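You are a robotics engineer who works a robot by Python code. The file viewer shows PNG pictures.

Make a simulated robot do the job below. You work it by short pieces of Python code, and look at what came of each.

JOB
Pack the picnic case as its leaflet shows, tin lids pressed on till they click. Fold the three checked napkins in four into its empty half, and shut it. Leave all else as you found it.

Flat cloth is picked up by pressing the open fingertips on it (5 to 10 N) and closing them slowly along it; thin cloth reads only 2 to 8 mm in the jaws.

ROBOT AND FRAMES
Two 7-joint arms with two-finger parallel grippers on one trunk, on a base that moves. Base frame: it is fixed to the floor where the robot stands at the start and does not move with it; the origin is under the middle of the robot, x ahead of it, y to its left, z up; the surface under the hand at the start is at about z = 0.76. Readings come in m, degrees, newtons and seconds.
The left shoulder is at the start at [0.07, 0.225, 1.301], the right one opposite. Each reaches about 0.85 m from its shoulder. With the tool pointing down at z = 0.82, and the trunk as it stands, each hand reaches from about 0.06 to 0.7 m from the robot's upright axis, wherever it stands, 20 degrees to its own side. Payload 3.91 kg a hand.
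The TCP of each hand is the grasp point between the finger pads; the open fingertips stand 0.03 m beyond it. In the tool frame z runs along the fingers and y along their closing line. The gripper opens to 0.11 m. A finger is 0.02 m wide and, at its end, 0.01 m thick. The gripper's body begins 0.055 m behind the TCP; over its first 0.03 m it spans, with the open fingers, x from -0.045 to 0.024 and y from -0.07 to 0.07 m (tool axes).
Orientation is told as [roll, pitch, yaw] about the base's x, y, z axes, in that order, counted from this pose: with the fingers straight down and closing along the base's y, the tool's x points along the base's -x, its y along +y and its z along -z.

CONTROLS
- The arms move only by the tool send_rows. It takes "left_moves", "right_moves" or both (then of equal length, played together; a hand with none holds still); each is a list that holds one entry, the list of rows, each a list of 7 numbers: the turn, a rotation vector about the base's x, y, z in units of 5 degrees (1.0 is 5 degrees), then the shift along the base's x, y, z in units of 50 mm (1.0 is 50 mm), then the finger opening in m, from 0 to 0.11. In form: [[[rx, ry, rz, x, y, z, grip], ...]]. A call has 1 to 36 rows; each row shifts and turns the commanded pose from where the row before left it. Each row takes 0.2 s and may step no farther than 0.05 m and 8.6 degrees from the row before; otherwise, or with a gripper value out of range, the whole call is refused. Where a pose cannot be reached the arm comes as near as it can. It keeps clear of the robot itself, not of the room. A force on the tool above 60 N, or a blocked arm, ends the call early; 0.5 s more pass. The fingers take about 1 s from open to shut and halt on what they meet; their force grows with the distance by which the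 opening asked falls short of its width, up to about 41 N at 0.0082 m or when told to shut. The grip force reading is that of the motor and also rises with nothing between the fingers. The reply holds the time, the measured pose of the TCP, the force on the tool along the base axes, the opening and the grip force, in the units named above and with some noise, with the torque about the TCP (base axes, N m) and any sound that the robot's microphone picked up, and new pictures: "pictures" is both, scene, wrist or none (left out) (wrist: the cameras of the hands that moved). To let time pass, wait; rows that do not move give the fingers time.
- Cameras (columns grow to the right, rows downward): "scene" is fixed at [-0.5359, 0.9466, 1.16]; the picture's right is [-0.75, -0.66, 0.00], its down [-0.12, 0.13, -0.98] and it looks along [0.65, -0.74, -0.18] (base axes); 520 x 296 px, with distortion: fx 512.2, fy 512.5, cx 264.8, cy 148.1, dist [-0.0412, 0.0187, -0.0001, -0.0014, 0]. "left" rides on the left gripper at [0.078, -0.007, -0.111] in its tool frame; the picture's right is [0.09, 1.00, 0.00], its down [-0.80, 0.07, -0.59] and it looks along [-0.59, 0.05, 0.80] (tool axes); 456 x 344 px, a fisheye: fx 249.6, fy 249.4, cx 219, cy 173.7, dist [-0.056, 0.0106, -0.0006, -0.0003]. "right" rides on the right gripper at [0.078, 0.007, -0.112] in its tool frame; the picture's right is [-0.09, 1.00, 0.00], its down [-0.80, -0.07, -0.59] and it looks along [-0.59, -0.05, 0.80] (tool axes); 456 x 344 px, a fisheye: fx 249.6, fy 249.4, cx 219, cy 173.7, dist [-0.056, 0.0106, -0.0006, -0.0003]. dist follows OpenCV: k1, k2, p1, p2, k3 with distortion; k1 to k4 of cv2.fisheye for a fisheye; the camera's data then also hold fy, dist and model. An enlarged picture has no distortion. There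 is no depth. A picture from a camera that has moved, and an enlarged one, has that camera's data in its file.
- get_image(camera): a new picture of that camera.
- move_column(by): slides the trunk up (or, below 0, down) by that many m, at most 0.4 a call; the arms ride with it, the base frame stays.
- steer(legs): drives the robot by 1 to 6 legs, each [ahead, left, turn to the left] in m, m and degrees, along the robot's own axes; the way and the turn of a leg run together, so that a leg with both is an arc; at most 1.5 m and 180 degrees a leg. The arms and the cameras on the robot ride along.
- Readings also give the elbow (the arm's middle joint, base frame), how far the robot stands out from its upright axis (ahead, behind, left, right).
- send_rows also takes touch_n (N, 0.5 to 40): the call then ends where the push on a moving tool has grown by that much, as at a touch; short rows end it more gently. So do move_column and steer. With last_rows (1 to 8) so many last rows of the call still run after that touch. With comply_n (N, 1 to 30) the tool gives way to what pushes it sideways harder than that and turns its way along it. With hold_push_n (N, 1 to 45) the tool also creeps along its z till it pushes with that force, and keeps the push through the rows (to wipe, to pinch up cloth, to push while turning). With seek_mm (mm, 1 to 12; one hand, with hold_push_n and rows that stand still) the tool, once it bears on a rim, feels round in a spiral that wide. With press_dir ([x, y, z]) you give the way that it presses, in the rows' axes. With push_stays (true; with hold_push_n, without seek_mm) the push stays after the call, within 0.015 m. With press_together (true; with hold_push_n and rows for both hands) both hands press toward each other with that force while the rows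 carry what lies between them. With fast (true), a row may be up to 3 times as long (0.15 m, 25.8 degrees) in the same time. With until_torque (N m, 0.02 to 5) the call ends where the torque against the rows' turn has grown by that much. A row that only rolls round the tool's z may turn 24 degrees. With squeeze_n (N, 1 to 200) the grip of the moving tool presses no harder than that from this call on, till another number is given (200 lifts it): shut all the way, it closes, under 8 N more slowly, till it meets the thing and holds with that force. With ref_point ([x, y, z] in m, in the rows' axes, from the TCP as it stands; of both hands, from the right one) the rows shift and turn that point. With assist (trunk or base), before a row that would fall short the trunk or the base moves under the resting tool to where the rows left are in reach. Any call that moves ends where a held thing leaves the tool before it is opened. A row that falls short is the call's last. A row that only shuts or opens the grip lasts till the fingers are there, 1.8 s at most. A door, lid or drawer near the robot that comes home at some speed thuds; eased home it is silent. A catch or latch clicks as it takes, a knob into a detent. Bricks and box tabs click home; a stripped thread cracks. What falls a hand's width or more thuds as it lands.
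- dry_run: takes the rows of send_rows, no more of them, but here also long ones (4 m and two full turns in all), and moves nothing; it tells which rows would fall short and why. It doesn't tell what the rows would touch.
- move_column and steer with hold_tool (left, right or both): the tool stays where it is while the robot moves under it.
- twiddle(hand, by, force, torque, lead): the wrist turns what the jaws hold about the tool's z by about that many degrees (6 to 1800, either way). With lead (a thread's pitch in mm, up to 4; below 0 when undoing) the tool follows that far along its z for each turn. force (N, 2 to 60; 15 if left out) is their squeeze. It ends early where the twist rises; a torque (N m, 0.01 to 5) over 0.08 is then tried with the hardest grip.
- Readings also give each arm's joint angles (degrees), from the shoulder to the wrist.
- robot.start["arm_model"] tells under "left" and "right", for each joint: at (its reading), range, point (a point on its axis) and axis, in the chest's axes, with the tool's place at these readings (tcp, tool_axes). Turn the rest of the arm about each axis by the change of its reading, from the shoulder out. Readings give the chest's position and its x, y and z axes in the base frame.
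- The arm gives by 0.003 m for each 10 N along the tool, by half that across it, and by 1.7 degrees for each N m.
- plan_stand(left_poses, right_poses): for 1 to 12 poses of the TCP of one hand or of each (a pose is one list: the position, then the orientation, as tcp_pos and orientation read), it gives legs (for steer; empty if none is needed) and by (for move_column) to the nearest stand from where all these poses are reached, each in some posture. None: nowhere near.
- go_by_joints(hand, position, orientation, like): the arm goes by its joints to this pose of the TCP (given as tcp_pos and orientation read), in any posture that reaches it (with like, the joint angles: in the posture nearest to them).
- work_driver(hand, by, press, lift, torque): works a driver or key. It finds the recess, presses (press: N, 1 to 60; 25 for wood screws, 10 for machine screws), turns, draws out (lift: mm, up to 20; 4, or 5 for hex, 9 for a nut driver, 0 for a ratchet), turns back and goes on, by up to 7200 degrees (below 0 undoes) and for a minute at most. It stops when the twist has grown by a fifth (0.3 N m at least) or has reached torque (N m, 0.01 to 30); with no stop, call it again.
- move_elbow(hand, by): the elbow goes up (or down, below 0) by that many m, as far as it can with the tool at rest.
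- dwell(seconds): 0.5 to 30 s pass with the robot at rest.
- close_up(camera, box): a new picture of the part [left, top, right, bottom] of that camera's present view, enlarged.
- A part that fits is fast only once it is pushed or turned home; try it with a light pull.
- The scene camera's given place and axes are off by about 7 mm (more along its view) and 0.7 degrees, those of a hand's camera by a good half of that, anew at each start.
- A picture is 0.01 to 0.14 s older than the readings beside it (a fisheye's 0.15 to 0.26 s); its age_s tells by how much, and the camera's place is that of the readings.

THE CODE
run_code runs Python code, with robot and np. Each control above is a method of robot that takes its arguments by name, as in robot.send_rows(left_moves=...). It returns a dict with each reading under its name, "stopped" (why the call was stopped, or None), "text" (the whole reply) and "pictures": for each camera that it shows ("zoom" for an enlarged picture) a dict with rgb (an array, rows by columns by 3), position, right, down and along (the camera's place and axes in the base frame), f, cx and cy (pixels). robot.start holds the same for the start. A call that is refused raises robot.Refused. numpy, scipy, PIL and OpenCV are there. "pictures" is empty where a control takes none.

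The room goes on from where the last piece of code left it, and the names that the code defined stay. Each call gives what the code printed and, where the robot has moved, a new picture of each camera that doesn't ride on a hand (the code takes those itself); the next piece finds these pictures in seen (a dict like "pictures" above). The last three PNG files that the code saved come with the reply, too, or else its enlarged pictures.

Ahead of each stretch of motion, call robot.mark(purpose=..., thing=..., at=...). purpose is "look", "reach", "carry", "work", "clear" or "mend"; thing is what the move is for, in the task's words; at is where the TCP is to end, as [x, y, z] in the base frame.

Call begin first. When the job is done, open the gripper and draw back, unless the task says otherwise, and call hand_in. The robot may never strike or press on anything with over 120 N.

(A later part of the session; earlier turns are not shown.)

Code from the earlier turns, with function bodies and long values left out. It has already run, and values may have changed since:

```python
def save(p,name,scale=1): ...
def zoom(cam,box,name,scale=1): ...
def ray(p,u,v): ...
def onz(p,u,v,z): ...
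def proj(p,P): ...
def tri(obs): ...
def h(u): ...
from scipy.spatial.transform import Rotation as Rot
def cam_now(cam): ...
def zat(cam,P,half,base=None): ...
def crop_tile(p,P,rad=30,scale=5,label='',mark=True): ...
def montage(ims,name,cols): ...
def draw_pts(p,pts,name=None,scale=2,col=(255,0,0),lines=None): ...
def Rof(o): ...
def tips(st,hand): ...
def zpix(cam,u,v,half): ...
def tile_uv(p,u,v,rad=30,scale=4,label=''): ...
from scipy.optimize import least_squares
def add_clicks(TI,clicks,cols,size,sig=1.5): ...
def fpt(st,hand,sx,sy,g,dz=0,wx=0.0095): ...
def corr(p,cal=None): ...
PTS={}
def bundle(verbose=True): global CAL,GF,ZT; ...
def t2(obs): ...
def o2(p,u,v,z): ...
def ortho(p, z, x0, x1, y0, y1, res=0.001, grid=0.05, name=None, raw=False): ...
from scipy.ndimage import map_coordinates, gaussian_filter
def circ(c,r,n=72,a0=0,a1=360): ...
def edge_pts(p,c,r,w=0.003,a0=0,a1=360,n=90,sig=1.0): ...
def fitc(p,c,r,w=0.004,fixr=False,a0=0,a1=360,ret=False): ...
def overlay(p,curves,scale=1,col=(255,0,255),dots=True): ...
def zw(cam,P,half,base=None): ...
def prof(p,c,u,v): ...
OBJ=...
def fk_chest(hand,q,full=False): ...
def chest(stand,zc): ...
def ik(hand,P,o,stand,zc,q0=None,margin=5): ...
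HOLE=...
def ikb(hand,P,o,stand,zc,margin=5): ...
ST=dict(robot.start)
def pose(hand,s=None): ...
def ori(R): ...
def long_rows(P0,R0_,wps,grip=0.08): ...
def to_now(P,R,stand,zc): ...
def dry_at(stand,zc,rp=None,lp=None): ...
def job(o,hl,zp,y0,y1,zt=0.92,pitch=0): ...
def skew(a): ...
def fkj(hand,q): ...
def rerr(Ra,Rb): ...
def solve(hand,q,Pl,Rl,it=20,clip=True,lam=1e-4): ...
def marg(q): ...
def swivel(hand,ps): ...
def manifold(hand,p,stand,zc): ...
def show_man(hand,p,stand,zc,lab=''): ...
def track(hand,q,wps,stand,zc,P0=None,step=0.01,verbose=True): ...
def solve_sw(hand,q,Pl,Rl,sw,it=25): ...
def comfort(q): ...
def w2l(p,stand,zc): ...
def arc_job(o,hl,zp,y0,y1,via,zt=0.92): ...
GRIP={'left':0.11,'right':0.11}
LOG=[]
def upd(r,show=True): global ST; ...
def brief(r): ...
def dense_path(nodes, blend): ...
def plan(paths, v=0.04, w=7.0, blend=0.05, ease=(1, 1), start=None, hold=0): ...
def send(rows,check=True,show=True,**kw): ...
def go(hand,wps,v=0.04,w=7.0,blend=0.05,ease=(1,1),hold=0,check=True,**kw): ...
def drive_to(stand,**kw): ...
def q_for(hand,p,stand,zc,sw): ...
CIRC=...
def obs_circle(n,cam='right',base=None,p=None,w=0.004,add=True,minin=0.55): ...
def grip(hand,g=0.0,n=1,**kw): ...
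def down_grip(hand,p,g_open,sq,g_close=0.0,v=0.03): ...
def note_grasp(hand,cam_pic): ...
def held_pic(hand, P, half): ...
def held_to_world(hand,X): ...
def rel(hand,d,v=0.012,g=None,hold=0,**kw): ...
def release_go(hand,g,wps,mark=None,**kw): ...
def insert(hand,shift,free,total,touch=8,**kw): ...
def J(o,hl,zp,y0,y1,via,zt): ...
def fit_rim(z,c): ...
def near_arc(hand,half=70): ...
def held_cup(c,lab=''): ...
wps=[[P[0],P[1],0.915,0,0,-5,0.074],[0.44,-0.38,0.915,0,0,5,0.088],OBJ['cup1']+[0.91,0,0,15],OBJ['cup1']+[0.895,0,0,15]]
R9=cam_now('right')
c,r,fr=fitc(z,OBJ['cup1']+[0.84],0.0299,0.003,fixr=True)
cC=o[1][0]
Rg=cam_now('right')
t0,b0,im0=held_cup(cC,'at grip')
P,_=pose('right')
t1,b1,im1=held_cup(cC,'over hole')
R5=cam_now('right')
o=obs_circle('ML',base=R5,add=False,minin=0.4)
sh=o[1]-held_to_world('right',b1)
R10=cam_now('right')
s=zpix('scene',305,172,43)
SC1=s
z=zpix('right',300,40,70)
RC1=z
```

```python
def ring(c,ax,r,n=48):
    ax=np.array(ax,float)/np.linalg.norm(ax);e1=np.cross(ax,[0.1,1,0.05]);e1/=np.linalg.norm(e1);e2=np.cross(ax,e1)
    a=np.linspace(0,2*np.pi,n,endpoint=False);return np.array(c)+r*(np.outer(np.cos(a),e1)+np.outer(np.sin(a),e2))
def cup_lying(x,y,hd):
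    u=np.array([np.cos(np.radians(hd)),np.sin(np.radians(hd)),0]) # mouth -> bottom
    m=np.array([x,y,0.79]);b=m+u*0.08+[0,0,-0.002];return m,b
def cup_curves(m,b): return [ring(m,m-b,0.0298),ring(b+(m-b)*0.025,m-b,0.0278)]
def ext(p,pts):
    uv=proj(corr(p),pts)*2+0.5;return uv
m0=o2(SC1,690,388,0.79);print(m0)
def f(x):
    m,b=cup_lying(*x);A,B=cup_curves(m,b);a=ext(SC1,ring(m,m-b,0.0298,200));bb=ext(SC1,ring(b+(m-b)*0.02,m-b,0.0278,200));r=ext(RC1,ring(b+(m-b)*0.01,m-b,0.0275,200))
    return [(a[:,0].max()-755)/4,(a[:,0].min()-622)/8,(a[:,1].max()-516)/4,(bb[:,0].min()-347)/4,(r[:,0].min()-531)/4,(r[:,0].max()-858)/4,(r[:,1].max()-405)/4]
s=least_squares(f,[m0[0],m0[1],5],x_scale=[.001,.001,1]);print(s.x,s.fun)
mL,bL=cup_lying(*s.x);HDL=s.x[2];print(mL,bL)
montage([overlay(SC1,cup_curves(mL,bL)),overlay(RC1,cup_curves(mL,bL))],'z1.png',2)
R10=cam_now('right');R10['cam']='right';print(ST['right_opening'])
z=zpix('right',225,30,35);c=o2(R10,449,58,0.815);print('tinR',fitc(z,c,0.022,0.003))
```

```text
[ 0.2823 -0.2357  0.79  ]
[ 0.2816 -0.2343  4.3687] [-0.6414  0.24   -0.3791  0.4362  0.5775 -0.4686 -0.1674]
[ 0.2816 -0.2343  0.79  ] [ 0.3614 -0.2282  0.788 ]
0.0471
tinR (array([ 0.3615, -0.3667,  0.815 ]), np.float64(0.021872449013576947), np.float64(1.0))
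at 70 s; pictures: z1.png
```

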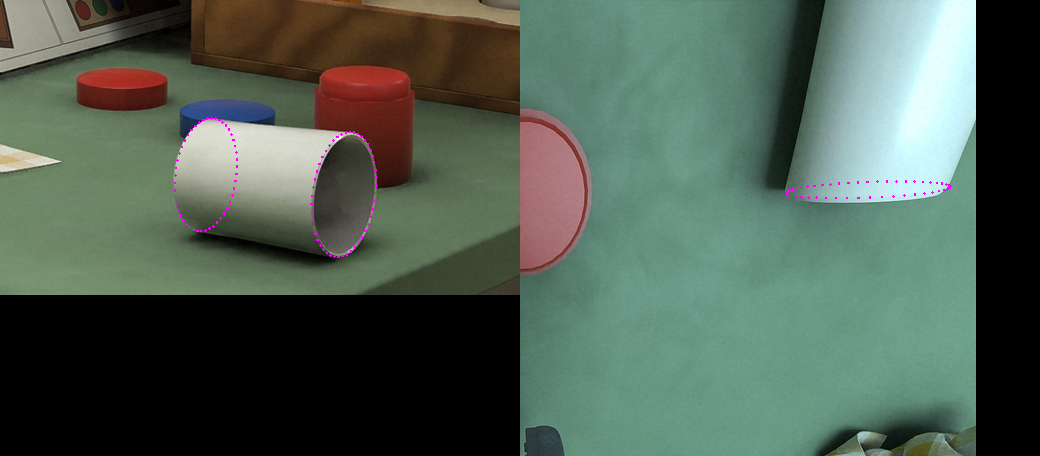

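```python
OBJ['tinR']=[0.3615,-0.3667]
ax=(mL-bL)/np.linalg.norm(mL-bL)
G=mL-ax*0.03
Rg_=Rof([0,-45,HDL]);Tg=G-0.015*Rg_[:,2];print(G,Tg)
def final_for(yaw):
    # turn that takes the cup's axis to +z about the closing axis, then yaw
    n=np.cross(ax,[0,0,1]);ang=np.arctan2(np.linalg.norm(n),ax[2]);Q=Rot.from_rotvec(n/np.linalg.norm(n)*ang).as_matrix()
    Q=Rot.from_euler('z',yaw-HDL,degrees=True).as_matrix()@Q
    return Q
now=ST['robot x, y, heading'];zc=ST['chest position'][2]
for yaw in (70,100,130):
    Q=final_for(yaw);of=list(ori(Q@Rg_));Tf=np.array(HOLE['ML']+[0.768])+Q@(Tg-bL)
    seq=[list(Tg+[0,0,0.08])+[0,-45,HDL],list(Tg)+[0,-45,HDL],list(Tg+[0.01,0,0.09])+[0,-40,HDL],[0.42,-0.35,0.93,0,0,yaw/2],list(Tf+[0,0,0.075])+of,list(Tf)+of,list(Tf+[0,0,0.075])+of]
    print(yaw,np.round(of,1),Tf)
    track('right',ST['right_joint angles'],seq,now,zc)
    print(dry_at(now,zc,seq)['text'])
```

```text
[ 0.3115 -0.232   0.7893] [ 0.3009 -0.2328  0.7999]
70 [ 0.  43.6 70. ] [ 0.4687 -0.6019  0.8289]
[  0.3   -0.23   0.88   0.   -45.     4.37] err 0 marg 1 sw -56 [-17.  45. -92. 104.  83. -28.  39.] [ 0.22 -0.48  1.2 ]
[  0.3   -0.23   0.8    0.   -45.     4.37] err 0 marg 2 sw -58 [-15.  37. -90.  84.  73. -28.  52.] [ 0.21 -0.45  1.17]
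[  0.31  -0.23   0.89   0.   -40.     4.37] err 0 marg 5 sw -43 [-15.  49. -91. 111.  79. -34.  38.] [ 0.23 -0.5   1.21]
[ 0.42 -0.35  0.93  0.    0.   35.  ] err 0 marg 8 sw 120 [ 15.  85. -66. 120. -45. -27.  92.] [ 0.32 -0.56  1.37]
[ 0.47 -0.6   0.9   0.   43.57 70.  ] err 0 marg 8 sw 130 [ 26.  70. -70.  74. -75. -41.  46.] [ 0.36 -0.53  1.31]
[ 0.47 -0.6   0.83  0.   43.57 70.  ] err 0 marg 11 sw 134 [ 25.  58. -73.  57. -63. -41.  36.] [ 0.37 -0.49  1.26]
[ 0.47 -0.6   0.9   0.   43.57 70.  ] err 0 marg 9 sw 130 [ 26.  70. -70.  74. -75. -41.  46.] [ 0.36 -0.53  1.31]
every row is in reach
100 [  0.   43.6 100. ] [ 0.4634 -0.6014  0.8289]
[  0.3   -0.23   0.88   0.   -45.     4.37] err 0 marg 1 sw -56 [-17.  45. -92. 104.  83. -28.  39.] [ 0.22 -0.48  1.2 ]
[  0.3   -0.23   0.8    0.   -45.     4.37] err 0 marg 2 sw -58 [-15.  37. -90.  84.  73. -28.  52.] [ 0.21 -0.45  1.17]
[  0.31  -0.23   0.89   0.   -40.     4.37] err 0 marg 5 sw -43 [-15.  49. -91. 111.  79. -34.  38.] [ 0.23 -0.5   1.21]
[ 0.42 -0.35  0.93  0.    0.   50.  ] err 0 marg 8 sw 121 [ 17.  85. -68. 120. -45. -27.  78.] [ 0.32 -0.56  1.37]
[  0.46  -0.6    0.9    0.    43.57 100.  ] err 0 marg 25 sw 141 [ 17.  82. -76.  93. -43. -53.  16.] [ 0.33 -0.55  1.36]
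[  0.46  -0.6    0.83   0.    43.57 100.  ] err 0 marg 43 sw 142 [ 16.  70. -79.  78. -32. -52.   8.] [ 0.33 -0.53  1.3 ]
[  0.46  -0.6    0.9    0.    43.57 100.  ] err 0 marg 41 sw 141 [ 17.  82. -76.  94. -43. -53.  16.] [ 0.33 -0.55  1.36]
every row is in reach
130 [  0.   43.6 130. ] [ 0.4586 -0.6037  0.8289]
[  0.3   -0.23   0.88   0.   -45.     4.37] err 0 marg 1 sw -56 [-17.  45. -92. 104.  83. -28.  39.] [ 0.22 -0.48  1.2 ]
[  0.3   -0.23   0.8    0.   -45.     4.37] err 0 marg 2 sw -58 [-15.  37. -90.  84.  73. -28.  52.] [ 0.21 -0.45  1.17]
[  0.31  -0.23   0.89   0.   -40.     4.37] err 0 marg 5 sw -43 [-15.  49. -91. 111.  79. -34.  38.] [ 0.23 -0.5   1.21]
[ 0.42 -0.35  0.93  0.    0.   65.  ] err 0 marg 7 sw 121 [ 18.  85. -69. 120. -45. -27.  63.] [ 0.32 -0.56  1.38]
[  0.46  -0.6    0.9    0.    43.57 130.  ] err 0 marg 24 sw 158 [  4.  89. -84.  99.  14. -48. -36.] [ 0.31 -0.56  1.39]
[  0.46  -0.6    0.83   0.    43.57 130.  ] err 0 marg 47 sw 157 [  4.  75. -85.  83.  16. -46. -37.] [ 0.31 -0.55  1.32]
[  0.46  -0.6    0.9    0.    43.57 130.  ] err 0 marg 45 sw 158 [  4.  89. -84.  99.  14. -48. -36.] [ 0.31 -0.56  1.39]
every row is in reach
at 70 s; pictures: scene
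```

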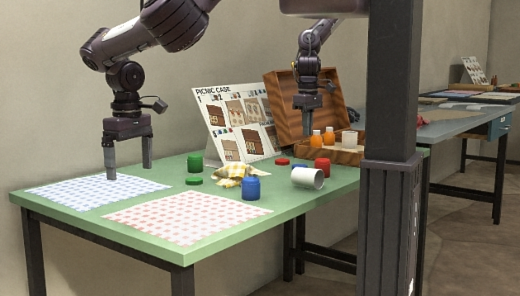

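```python
robot.mark(purpose='mend',thing='fallen cup',at=[float(a) for a in Tg])
GRIP['right']=0.03
go('right',[[0.35,-0.27,0.895,0,-22,HDL,0.095],list(Tg+[0,0,0.06])+[0,-45,HDL,0.095]],blend=0.1)
R11=cam_now('right');R11['cam']='right';save(R11,'z1.png',2)
z=zw('right',mL,80,R11);RC2=z
overlay(z,cup_curves(mL,bL),2).save('z2.png')
```

```text
t=72.8 stop=None
  right: [0.3009, -0.2319, 0.8604] [-0.1, -44.7, 4.1] F[-2.5, 0.5, 0.4] T[-0.02, -0.14, -0.37] open 0.0957 gf 0.0 q[-14, 42, -94, 99, 82, -30, 42] base [0.1005, -0.0793, 15.2] zc 1.4118 ["right joints allow a turn about the tool's z of: [140.0, -210.0]", 'stops so far: 1']
at 73 s; pictures: scene, z1.png, z2.png
```

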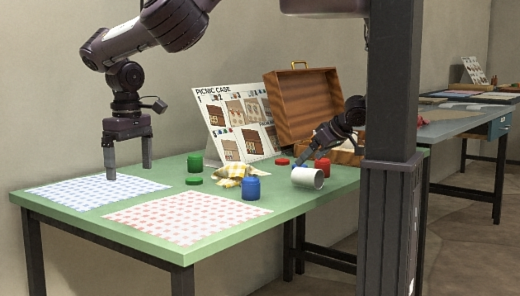

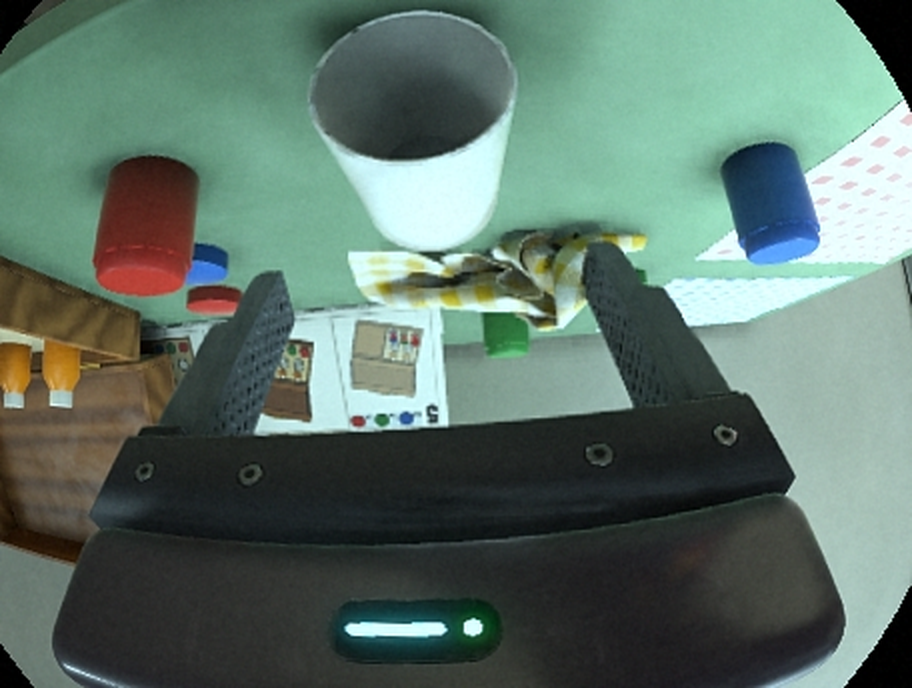

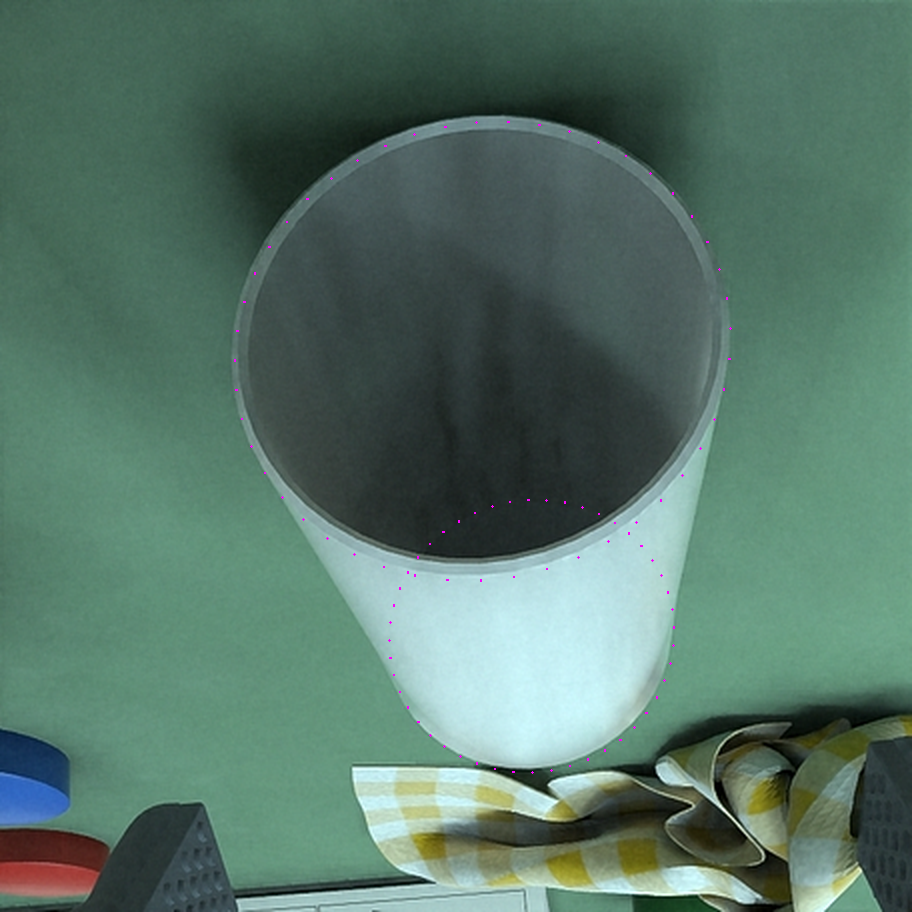

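```python
down_grip('right',list(Tg+[-0.0005,-0.0003,-0.0003])+[0,-45,HDL],0.095,30,v=0.022)
def curve_edges(p,P,Nn,w,sig=1.0):
    # P: 3D points, Nn: 3D search directions -> edge pixels
    q=corr(p);img=gaussian_filter(p['rgb'].astype(float),(sig,sig,0));H,W=img.shape[:2];ts=np.linspace(-w,w,31);out=[];idx=[]
    for i,(a,n) in enumerate(zip(P,Nn)):
        uv=proj(q,a+np.outer(ts,n))
        if uv.min()<2 or uv[:,0].max()>W-3 or uv[:,1].max()>H-3: continue
        v=np.stack([map_coordinates(img[...,k],[uv[:,1],uv[:,0]],order=1) for k in range(3)],1)
        g=np.linalg.norm(np.gradient(v,axis=0),axis=1);k=np.argmax(g[1:-1])+1
        out.append(uv[k]);idx.append(i)
    return np.array(out),np.array(idx)
def cup_sil(q,m,a,n=60):
    # outer silhouette points of the cup (rim, sides, bottom) as seen from q; a = unit bottom->mouth
    o=q['position'];pts=[];nn=[]
    for P in ring(m,a,0.0298,n):
        r=(P-m)/0.0298
        nrm=r-a*0.025
        if (o-P)@nrm<0: pts.append(P);nn.append(r)
    b=m-a*0.078
    for P in ring(b,a,0.0277,n):
        r=(P-b)/0.0277
        if (o-P)@(r-a*0.025)>0: pts.append(P);nn.append(r)
    for s in np.linspace(0.005,0.075,15):
        c=m-a*s;R_=0.0298-0.025*s;d=o-c;da=d@a;dp=d-a*da;L=np.linalg.norm(dp);e1=dp/L;e2=np.cross(a,e1)
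        cs=(R_+0.025*da)/L
        if abs(cs)<1:
            for sg in(1,-1):
                r=cs*e1+sg*np.sqrt(1-cs*cs)*e2;pts.append(c+R_*r);nn.append(r)
    return np.array(pts),np.array(nn)
Rg=cam_now('right');Rg['cam']='right';note_grasp('right',Rg)
zg=held_pic('right',mL-ax*0.02,100)
overlay(zg,cup_curves(mL,bL),2).save('z2.png')
```

```text
t=75.6 stop=None
  right: [0.3, -0.2333, 0.7991] [-0.1, -45.5, 4.6] F[-2.1, -1.3, 1.8] T[0.17, -0.09, -0.17] open 0.0582 gf 19.1 q[-21, 35, -80, 84, 70, -22, 49] base [0.1005, -0.0793, 15.2] zc 1.4116 ["right joints allow a turn about the tool's z of: [170.0, -230.0]", 'stops so far: 1']
at 76 s; pictures: scene, z2.png
```

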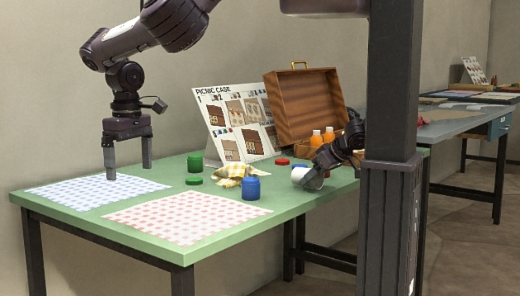

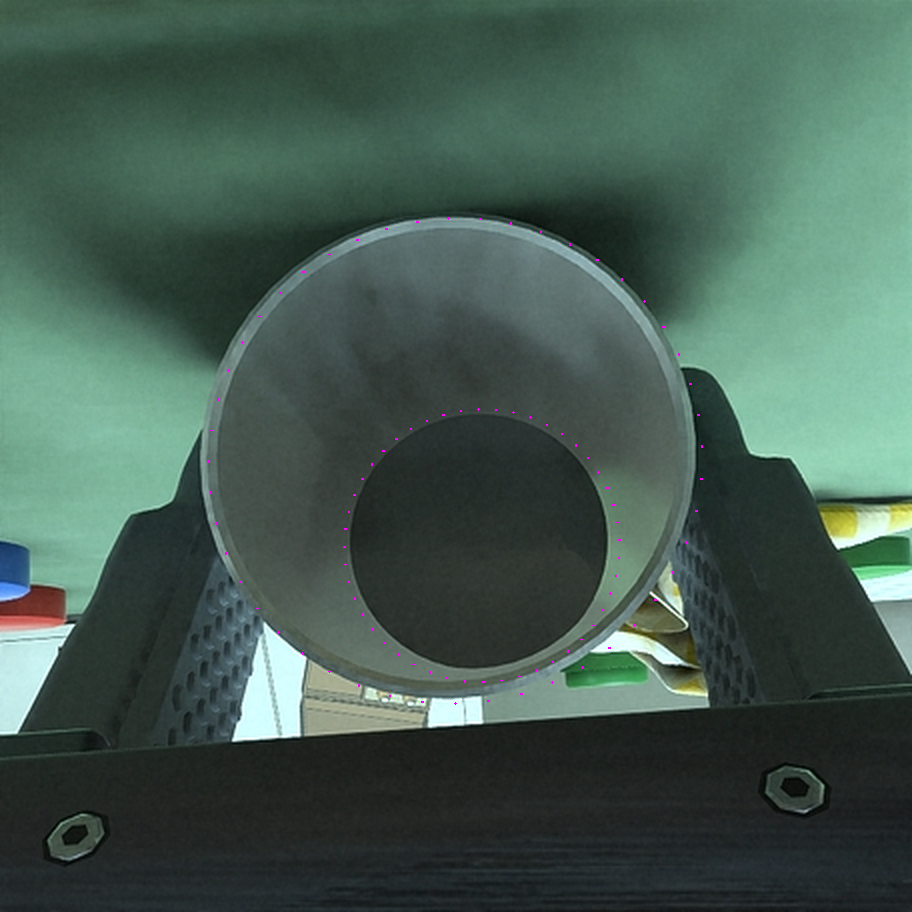

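```python
def reframe(p,O,Rm):
    q=dict(p);q['position']=Rm.T@(np.array(p['position'])-O)
    for k in('right','down','along'): q[k]=Rm.T@np.array(p[k])
    return q
e2=np.cross(ax,[0,0,1.]);e2/=np.linalg.norm(e2);CF=np.stack([np.cross(e2,ax),e2,ax],1)
def cup_in_hand(z,top0=(0,0),bot0=(0,0)):
    p=reframe(z,bL,CF)
    top,r,fr=fitc(p,list(top0)+[0.08],0.0295,0.0015)
    bot,rb,fb=fitc(p,list(bot0)+[0.004],0.0259,0.003)
    print('rim',top,round(r,4),round(fr,2),'floor',bot,round(rb,4),round(fb,2))
    return top,bot,overlay(p,[circ(top,r,36),circ(bot,rb,36)])
top,bot,im0=cup_in_hand(zg)
Tg2,Rg2=pose('right')
Q=final_for(100);of=list(ori(Q@Rg2));Tf=np.array(HOLE['ML']+[0.768])+Q@(Tg2-(bL+CF@[bot[0],bot[1],0]))
robot.mark(purpose='mend',thing='fallen cup into its hole',at=[float(a) for a in Tf])
go('right',[list(Tg2+[0.005,0,0.07])+[0,-42,HDL],[0.42,-0.37,0.925,0,0,50],list(Tf+[0,0,0.085])+of,list(Tf+[0,0,0.055])+of],v=0.03,w=6,blend=[0,0.04,0.15,0.03,0])
zg2=held_pic('right',mL-ax*0.02,100)
top,bot,im1=cup_in_hand(zg2,top[:2],bot[:2])
tw=held_to_world('right',bL+CF@top);bw=held_to_world('right',bL+CF@bot);print(tw,bw)
R12=cam_now('right');R12['cam']='right';save(R12,'z2.png',2)
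montage([im0,im1],'z1.png',2)
```

```text
rim [-0.0005 -0.0011  0.08  ] 0.0297 0.73 floor [-0.0006 -0.0006  0.004 ] 0.0257 1.0
t=81.1 stop=None
  right: [0.4636, -0.6026, 0.8839] [0.2, 43.1, 100.0] F[-0.6, 2.1, 3.0] T[0.0, 0.17, -0.09] open 0.058 gf 24.5 q[3, 79, -62, 91, -39, -54, 11] base [0.1005, -0.0793, 15.2] zc 1.4116 ["right joints allow a turn about the tool's z of: [340.0, -190.0]", 'stops so far: 1']
rim [-0.0008 -0.0008  0.08  ] 0.0299 0.82 floor [-0.0007 -0.0005  0.004 ] 0.0257 0.99
[ 0.4657 -0.6128  0.9021] [ 0.4654 -0.6127  0.8261]
at 81 s; pictures: scene, z2.png, z1.png
```

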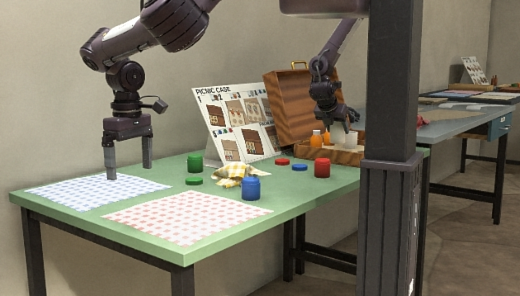

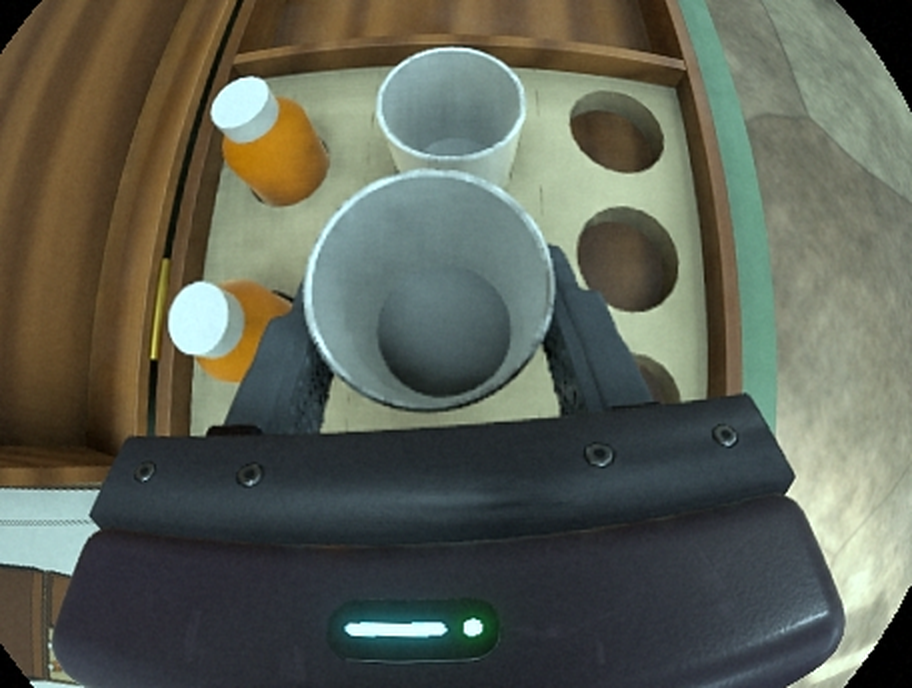

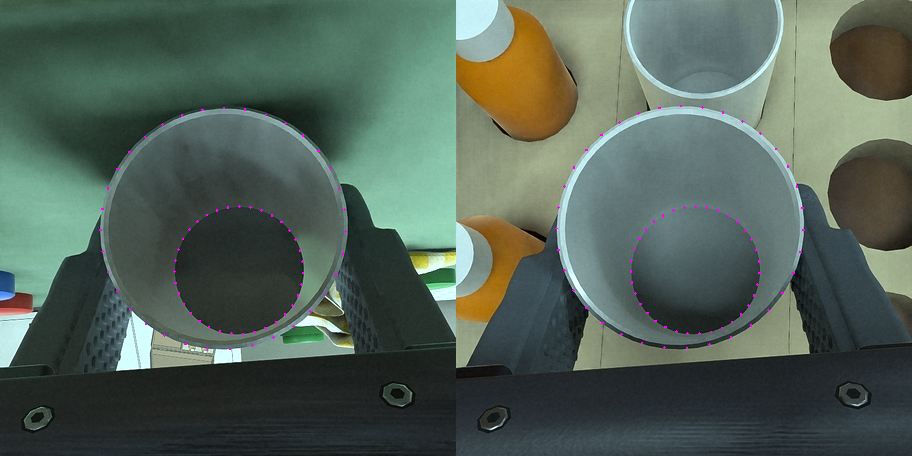

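```python
a=obs_circle('FM',base=R12,add=False);b_=obs_circle('FR',base=R12,add=False)
z=zw('right',HOLE['MR']+[0.848],45,R12);print('MR cup',fitc(z,HOLE['MR']+[0.848],0.0299,0.003,fixr=True))
z=zw('right',HOLE['BL']+[0.858],30,R12);print('BL cap',fitc(z,HOLE['BL']+[0.858],0.0135,0.003))
ml=a[1]+PTS['ML']-PTS['FM'];print(ml,ml-bw)
```

```text
FM [ 0.3817 -0.6602  0.7911] 0.027 0.93 d [0.9 0.3 0. ]
FR [ 0.3858 -0.7332  0.7911] 0.0269 1.0 d [1.  0.6 0. ]
MR cup (array([ 0.4704, -0.7011,  0.848 ]), 0.0299, np.float64(0.8777777777777778))
BL cap (array([ 0.5527, -0.6039,  0.858 ]), np.float64(0.013394207509117281), np.float64(0.9777777777777777))
[ 0.4666 -0.6095  0.7911] [ 0.0012  0.0032 -0.035 ]
at 81 s; pictures: 229_zoom.png, 230_zoom.png, 231_zoom.png
```

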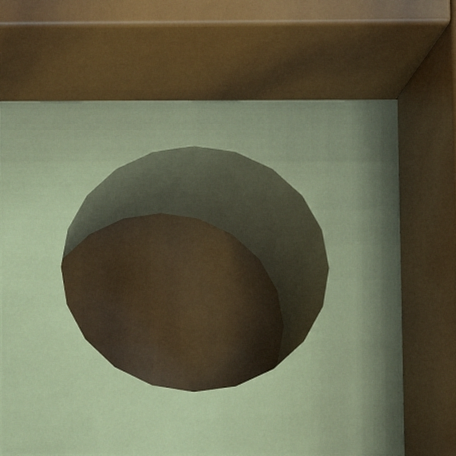

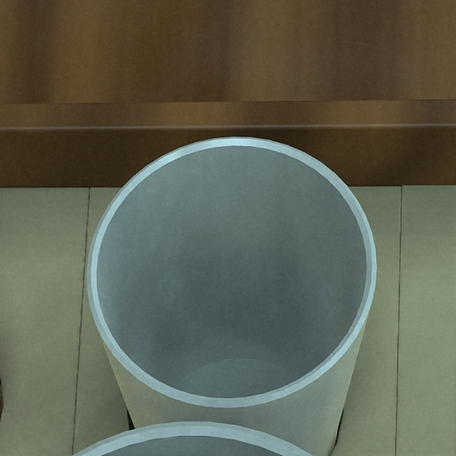

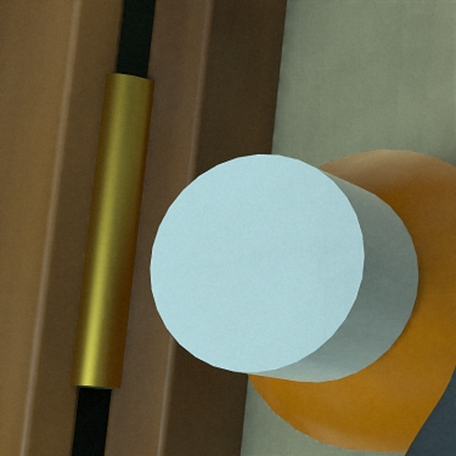

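```python
insert('right',[0.0005,0.0029],0.02,0.06)
print(held_to_world('right',bL+CF@[bot[0],bot[1],0]))
R6=cam_now('right');R6['cam']='right';save(R6,'z2.png',2)
zg2=held_pic('right',mL-ax*0.02,100);cup_in_hand(zg2,top[:2],bot[:2])
```

```text
t=84.2 stop=stopped in row 6 (right hand): the force on the tool changed by as much as was asked; the commanded pose now lies on the row's line, as far along as the tool got
  right: [0.4643, -0.6007, 0.8295] [0.3, 43.2, 100.0] F[-0.8, 0.9, 3.0] T[-0.09, -0.12, -0.05] open 0.058 gf 24.0 q[7, 70, -67, 79, -31, -54, 4] base [0.1005, -0.0793, 15.2] zc 1.4124 ["right joints allow a turn about the tool's z of: [340.0, -210.0]", 'stops so far: 1', "stopped in row 6 (right hand): the force on the tool changed by as much as was asked; the commanded pose now lies on the row's line, as far along as the tool got"]
[ 0.466  -0.6109  0.7677]
rim [-0.0006 -0.0007  0.08  ] 0.0285 0.77 floor [-0.0007 -0.0006  0.004 ] 0.0258 0.9
at 84 s; pictures: scene, z2.png
```

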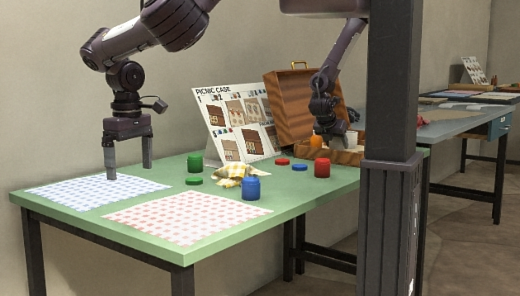

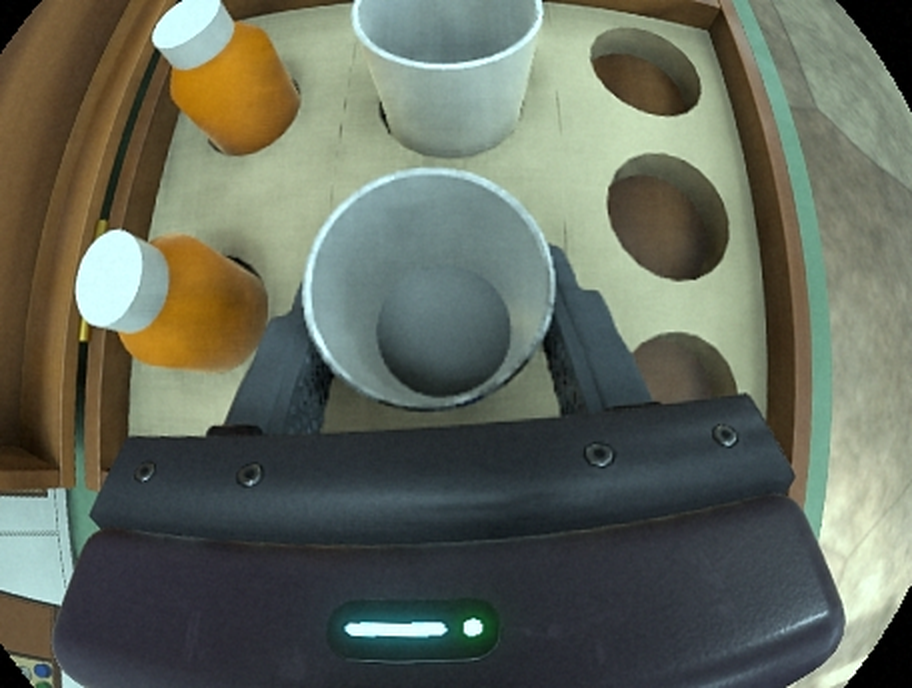

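```python
P,R=pose('right');of=ST['right_orientation']
wps=[list(P-R[:,2]*0.05+[0,0,0.02])+list(of)+[0.074],[0.41,-0.46,0.905,0,15,75,0.08],OBJ['tinR']+[0.895,0,0,55],OBJ['tinR']+[0.872,0,0,55]]
release_go('right',0.074,wps,('second cup','red tin',OBJ['tinR']+[0.819]),blend=[0,0.03,0.08,0.03,0])
def look_tin(n):
    b=cam_now('right');b['cam']='right'
    z=zw('right',OBJ[n]+[0.80],75,b)
    c,r,fr=fitc(z,OBJ[n]+[0.815],0.022,0.003);print(n,c,round(r,4),round(fr,2))
    d=pose('right')[1][:,0];a=np.degrees(np.arctan2(d[1],d[0]))
    c2,r2,f2=fitc(z,[c[0],c[1],0.762],0.0258,0.002,fixr=True,a0=a-55,a1=a+55);print('  foot',c2,round(f2,2))
    overlay(z,[circ(c,r,36),circ(c2,r2,20,a-55,a+55)],2).save('z2.png');save(b,'z1.png',2)
    return c,c2
cT,cF=look_tin('tinR')
```

```text
t=88.6 stop=None
  right: [0.3609, -0.3656, 0.8719] [-0.2, 0.0, 55.2] F[-2.0, -0.5, 2.5] T[0.11, -0.35, -0.08] open 0.078 gf 0.0 q[-8, 82, -59, 116, -27, -32, 60] base [0.1005, -0.0793, 15.2] zc 1.4125 ["right joints allow a turn about the tool's z of: [110.0, -230.0]", 'stops so far: 1']
tinR [ 0.3621 -0.367   0.815 ] 0.022 0.9
  foot [ 0.3621 -0.3671  0.762 ] 1.0
at 89 s; pictures: scene, z2.png, z1.png
```

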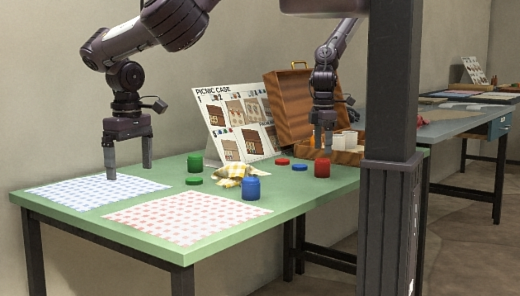

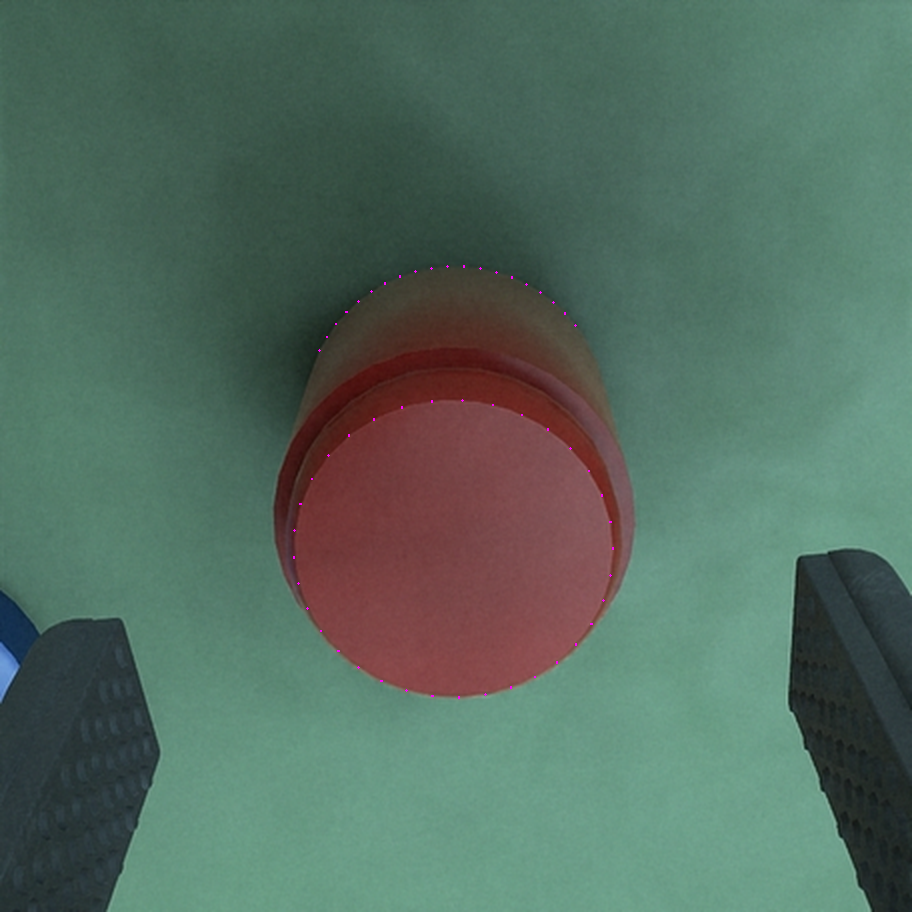

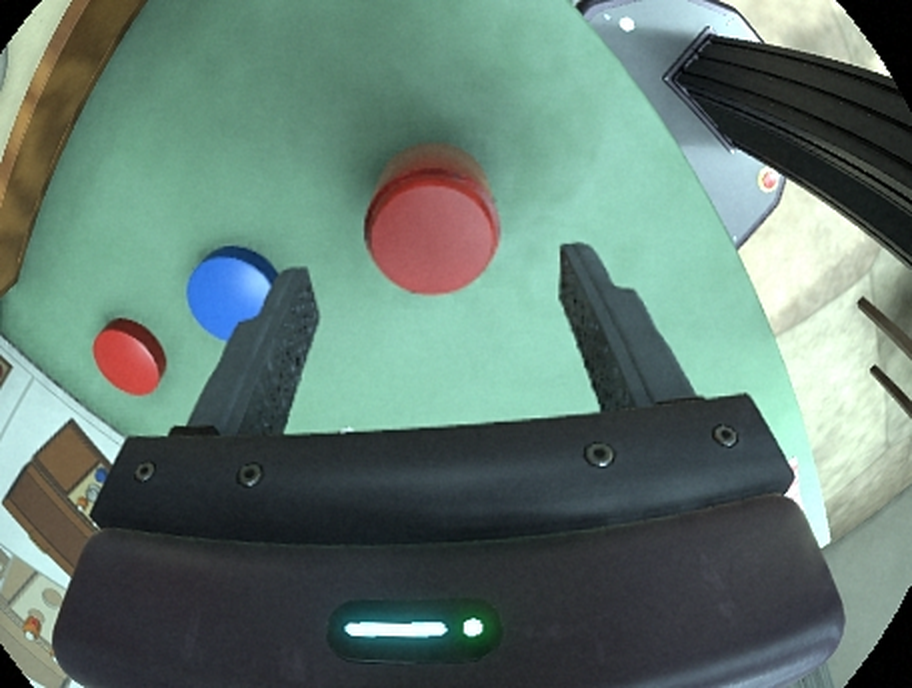

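```python
def down_grip(hand,p,g_open,sq,g_close=0.0,v=0.025):
    rows=plan({hand:[list(p)+[g_open]]},v=v)
    for r in rows[hand]: r[6]=g_open
    rows[hand]+=[[0,0,0,0,0,0,g_close]]*2
    return send(rows,squeeze_n=sq)
def held_tin(c):
    z=held_pic('right',[c[0],c[1],0.80],85)
    top,r,fr=fitc(z,[c[0],c[1],0.815],0.022,0.002)
    a0,a1=near_arc('right',55)
    bot,rb,fb=fitc(z,[top[0],top[1],0.762],0.0258,0.002,fixr=True,a0=a0,a1=a1)
    print('top',top,round(r,4),round(fr,2),'foot',bot,round(fb,2))
    return top,bot,overlay(z,[circ(top,r,36),circ(bot,rb,24,a0,a1)])
def hole_view(hl,z0=0.7911):
    b=cam_now('right');b['cam']='right';c=np.array(HOLE[hl]+[z0]);r=CIRC[hl][1]
    z=zw('right',c,60,b);d=pose('right')[1][:,0];a=np.degrees(np.arctan2(d[1],d[0]))
    c2,r2,fr=fitc(z,c,r-0.0001,0.004,fixr=True,a0=a-80,a1=a+80);print(hl,c2,round(fr,2))
    return c2,overlay(z,[circ(c2,r2,36)]),b
def tin_to_hole(n,c,yaw,hl,via,zt=0.9,yh=55):
    down_grip('right',[c[0],c[1],0.819,0,0,yaw],0.078,30)
    assert 0.048<ST['right_opening']<0.054
    Rg=cam_now('right');Rg['cam']='right';note_grasp('right',Rg)
    t0,b0,im0=held_tin(c)
    robot.mark(purpose='carry',thing=n,at=HOLE[hl]+[0.827])
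    P,_=pose('right')
    wps=[[P[0],P[1],zt,0,0,yaw]]+[v+[zt,0,0,(yaw+yh)/2] for v in via]+[HOLE[hl]+[zt,0,0,yh],HOLE[hl]+[0.878,0,0,yh]]
    r=go('right',wps,v=0.034,blend=[0,0.03]+[0.15]*len(via)+[0.02,0])
    assert not r['stopped']
    t1,b1,im1=held_tin(t0)
    hc,im2,b=hole_view(hl)
    sh=hc-held_to_world('right',b1);print('shift',sh,hc-held_to_world('right',[t1[0],t1[1],0.76]))
    montage([im0,im1,im2],'z1.png',3);save(b,'z2.png',2)
    return sh,b1
HOLE.update(FL=[0.3767,-0.5878],FM=[0.3809,-0.6612],FR=[0.3849,-0.7346])
sh,b1=tin_to_hole('red tin',cT,55,'FL',[],0.895)
```

```text
t=91.7 stop=None
  right: [0.362, -0.3675, 0.8189] [0.1, 0.0, 54.8] F[-1.0, -0.2, 0.9] T[0.16, 0.02, -0.17] open 0.0507 gf 25.4 q[-7, 73, -60, 105, -25, -31, 54] base [0.1005, -0.0793, 15.2] zc 1.4125 ["right joints allow a turn about the tool's z of: [210.0, -230.0]", 'stops so far: 1']
top [ 0.3628 -0.3669  0.815 ] 0.0219 0.93 foot [ 0.3628 -0.3668  0.762 ] 1.0
t=94.3 stop=None
  right: [0.3772, -0.5876, 0.8772] [0.2, -0.1, 54.9] F[-0.9, 1.0, 1.0] T[-0.37, -0.08, -0.03] open 0.0507 gf 24.8 q[-14, 96, -66, 93, -10, 3, 52] base [0.1005, -0.0793, 15.2] zc 1.4125 ["right joints allow a turn about the tool's z of: [120.0, -220.0]", 'stops so far: 1']
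top [ 0.3628 -0.3669  0.815 ] 0.0219 0.87 foot [ 0.3628 -0.3668  0.762 ] 1.0
FL [ 0.3779 -0.5887  0.7911] 1.0
shift [-0.0001 -0.0019 -0.0292] [-0.0001 -0.0018 -0.0272]
at 94 s; pictures: scene, z1.png, z2.png
```

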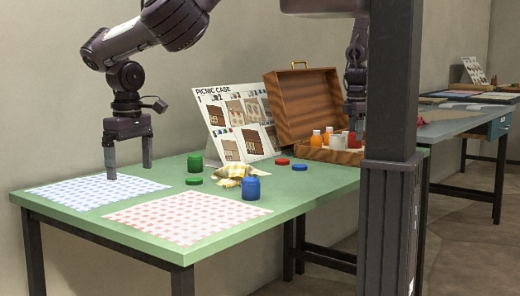

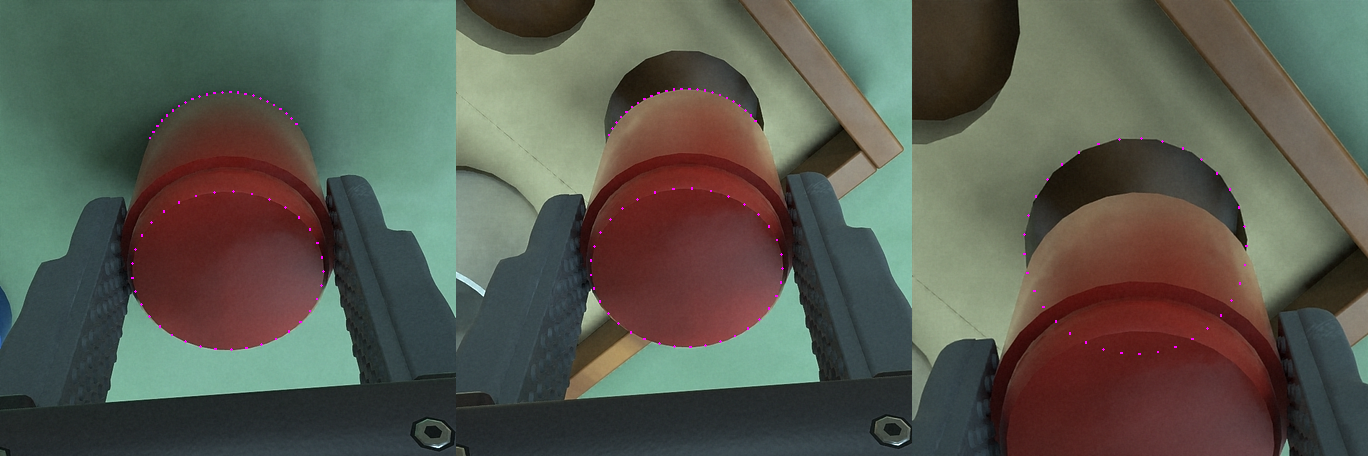

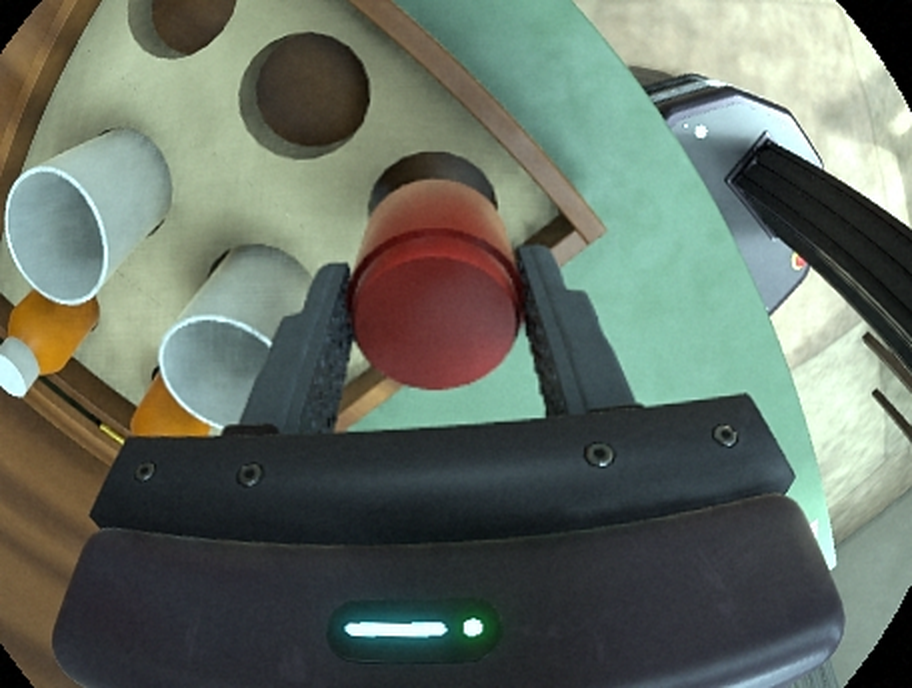

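```python
def seat_tin(sh,b1):
    insert('right',sh[:2],0.018,0.055)
    zb=held_to_world('right',[b1[0],b1[1],0.76]);print('foot at',zb)
    assert abs(zb[2]-0.768)<0.0025
seat_tin(sh,b1)
P,_=pose('right')
wps=[[P[0],P[1],0.89,0,0,55,0.059],[0.42,-0.3,0.885,0,0,50,0.078],OBJ['tinB']+[0.885,0,0,45],OBJ['tinB']+[0.872,0,0,45]]
release_go('right',0.059,wps,('red tin','blue tin',OBJ['tinB']+[0.819]),blend=[0,0.022,0.15,0.02,0])
cT,cF=look_tin('tinB')
```

```text
t=97.2 stop=stopped in row 6 (right hand): the force on the tool changed by as much as was asked; the commanded pose now lies on the row's line, as far along as the tool got
  right: [0.3772, -0.59, 0.8266] [0.2, -0.1, 54.8] F[-0.7, -0.9, 1.5] T[0.3, 0.01, -0.07] open 0.0507 gf 24.6 q[-13, 85, -64, 82, -13, 3, 47] base [0.1005, -0.0793, 15.2] zc 1.4125 ["right joints allow a turn about the tool's z of: [120.0, -220.0]", 'stops so far: 1', "stopped in row 6 (right hand): the force on the tool changed by as much as was asked; the commanded pose now lies on the row's line, as far along as the tool got"]
foot at [ 0.378  -0.5891  0.7677]
t=103.2 stop=None
  right: [0.3701, -0.0422, 0.8717] [-0.1, 0.2, 44.9] F[-0.6, -1.4, 1.0] T[0.23, -0.15, -0.24] open 0.0788 gf 0.1 q[15, 20, -60, 94, -77, -66, 105] base [0.1005, -0.0793, 15.2] zc 1.4121 ["right joints allow a turn about the tool's z of: [230.0, -330.0]", 'stops so far: 1']
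tinB [ 0.3693 -0.0432  0.815 ] 0.0235 0.61
  foot [ 0.371  -0.0422  0.762 ] 0.76
at 103 s; pictures: scene, z2.png, z1.png
```

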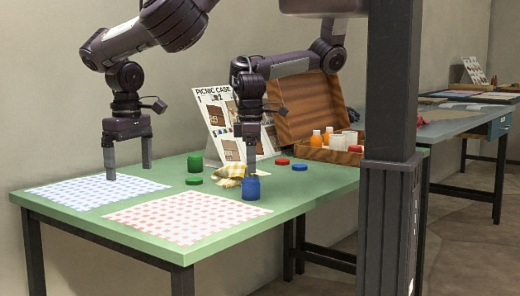

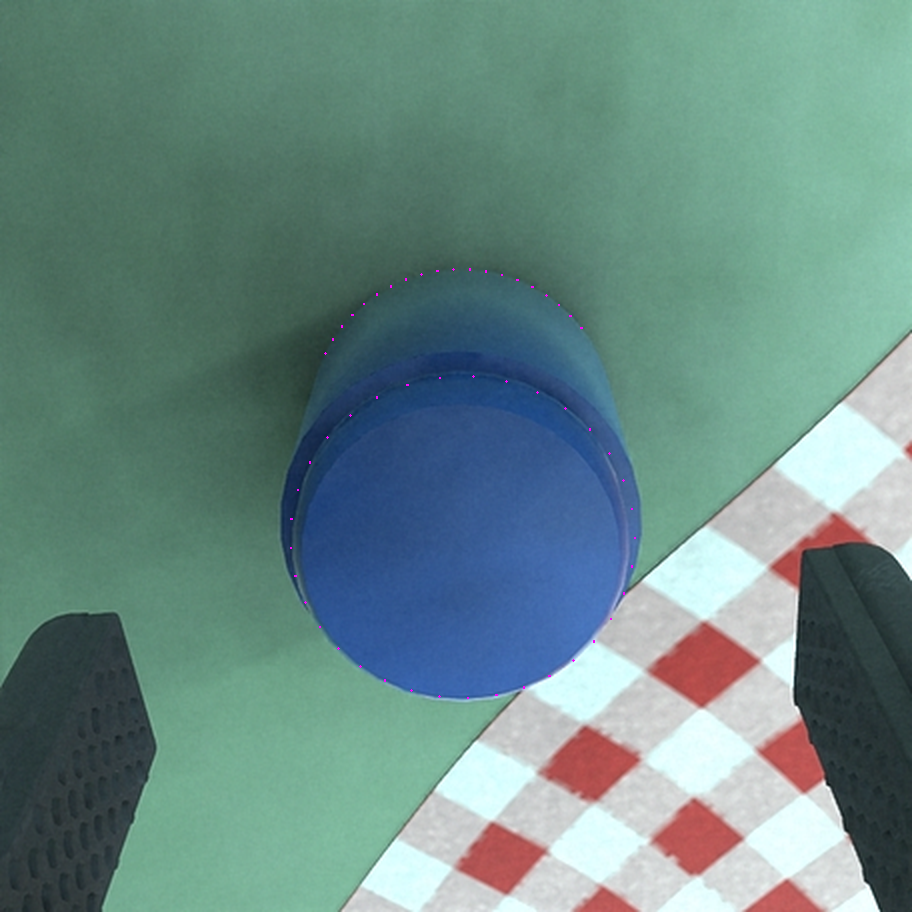

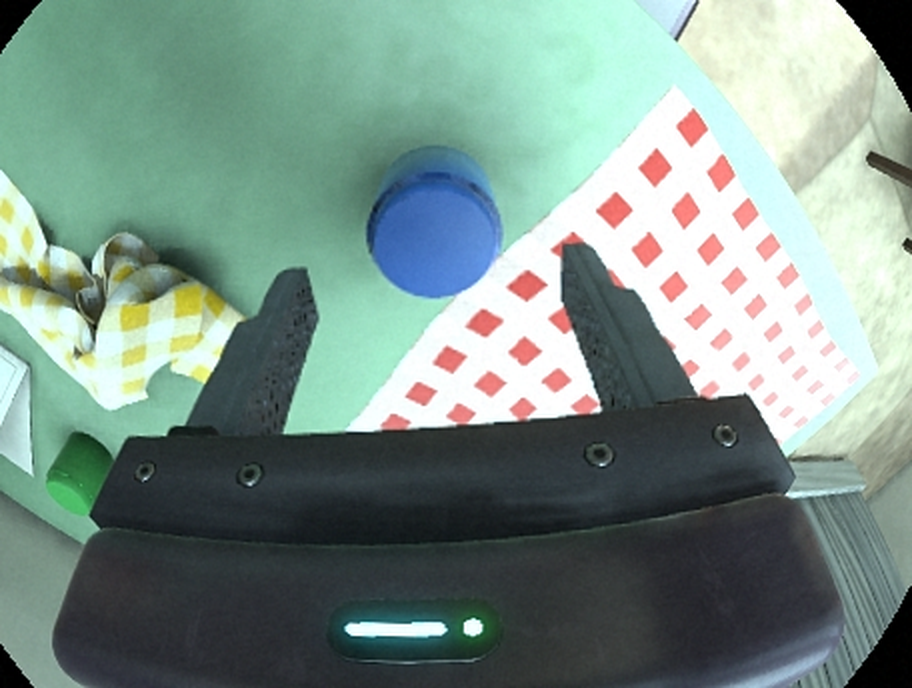

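```python
def held_tin(c):
    z=held_pic('right',[c[0],c[1],0.80],85)
    a0,a1=near_arc('right',60)
    bot,rb,fb=fitc(z,[c[0],c[1],0.762],0.0258,0.003,fixr=True,a0=a0,a1=a1)
    top,r,fr=fitc(z,[bot[0],bot[1],0.815],0.0219,0.0012,fixr=True)
    print('top',top,round(r,4),round(fr,2),'foot',bot,round(fb,2))
    return top,bot,overlay(z,[circ(top,r,36),circ(bot,rb,24,a0,a1)])
HOLE.update(FM=[0.3812,-0.6625],FR=[0.3852,-0.7360])
sh,b1=tin_to_hole('blue tin',cF,45,'FR',[[0.405,-0.3],[0.38,-0.58]],0.898)
```

```text
t=106.2 stop=None
  right: [0.371, -0.0423, 0.8191] [0.1, 0.0, 44.9] F[-2.8, 0.0, 0.5] T[0.01, -0.33, -0.21] open 0.0507 gf 24.5 q[17, 22, -69, 87, -56, -60, 90] base [0.1005, -0.0793, 15.2] zc 1.4121 ["right joints allow a turn about the tool's z of: [210.0, -320.0]", 'stops so far: 1']
top [ 0.3711 -0.0427  0.815 ] 0.0219 0.88 foot [ 0.3708 -0.0425  0.762 ] 0.97
t=112.5 stop=None
  right: [0.3853, -0.7357, 0.8774] [-0.3, 0.1, 54.7] F[-1.6, 0.8, 1.3] T[-0.32, -0.09, -0.13] open 0.0507 gf 23.4 q[-5, 87, -78, 60, -8, 26, 46] base [0.1005, -0.0793, 15.2] zc 1.4129 ["right joints allow a turn about the tool's z of: [130.0, -220.0]", 'stops so far: 1']
top [ 0.3678 -0.0442  0.815 ] 0.0219 0.49 foot [ 0.3691 -0.044   0.762 ] 0.92
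FR [ 0.3844 -0.7359  0.7911] 0.91
shift [ 0.0005  0.0022 -0.0292] [ 0.0017  0.0025 -0.0272]
at 112 s; pictures: scene, z1.png, z2.png
```

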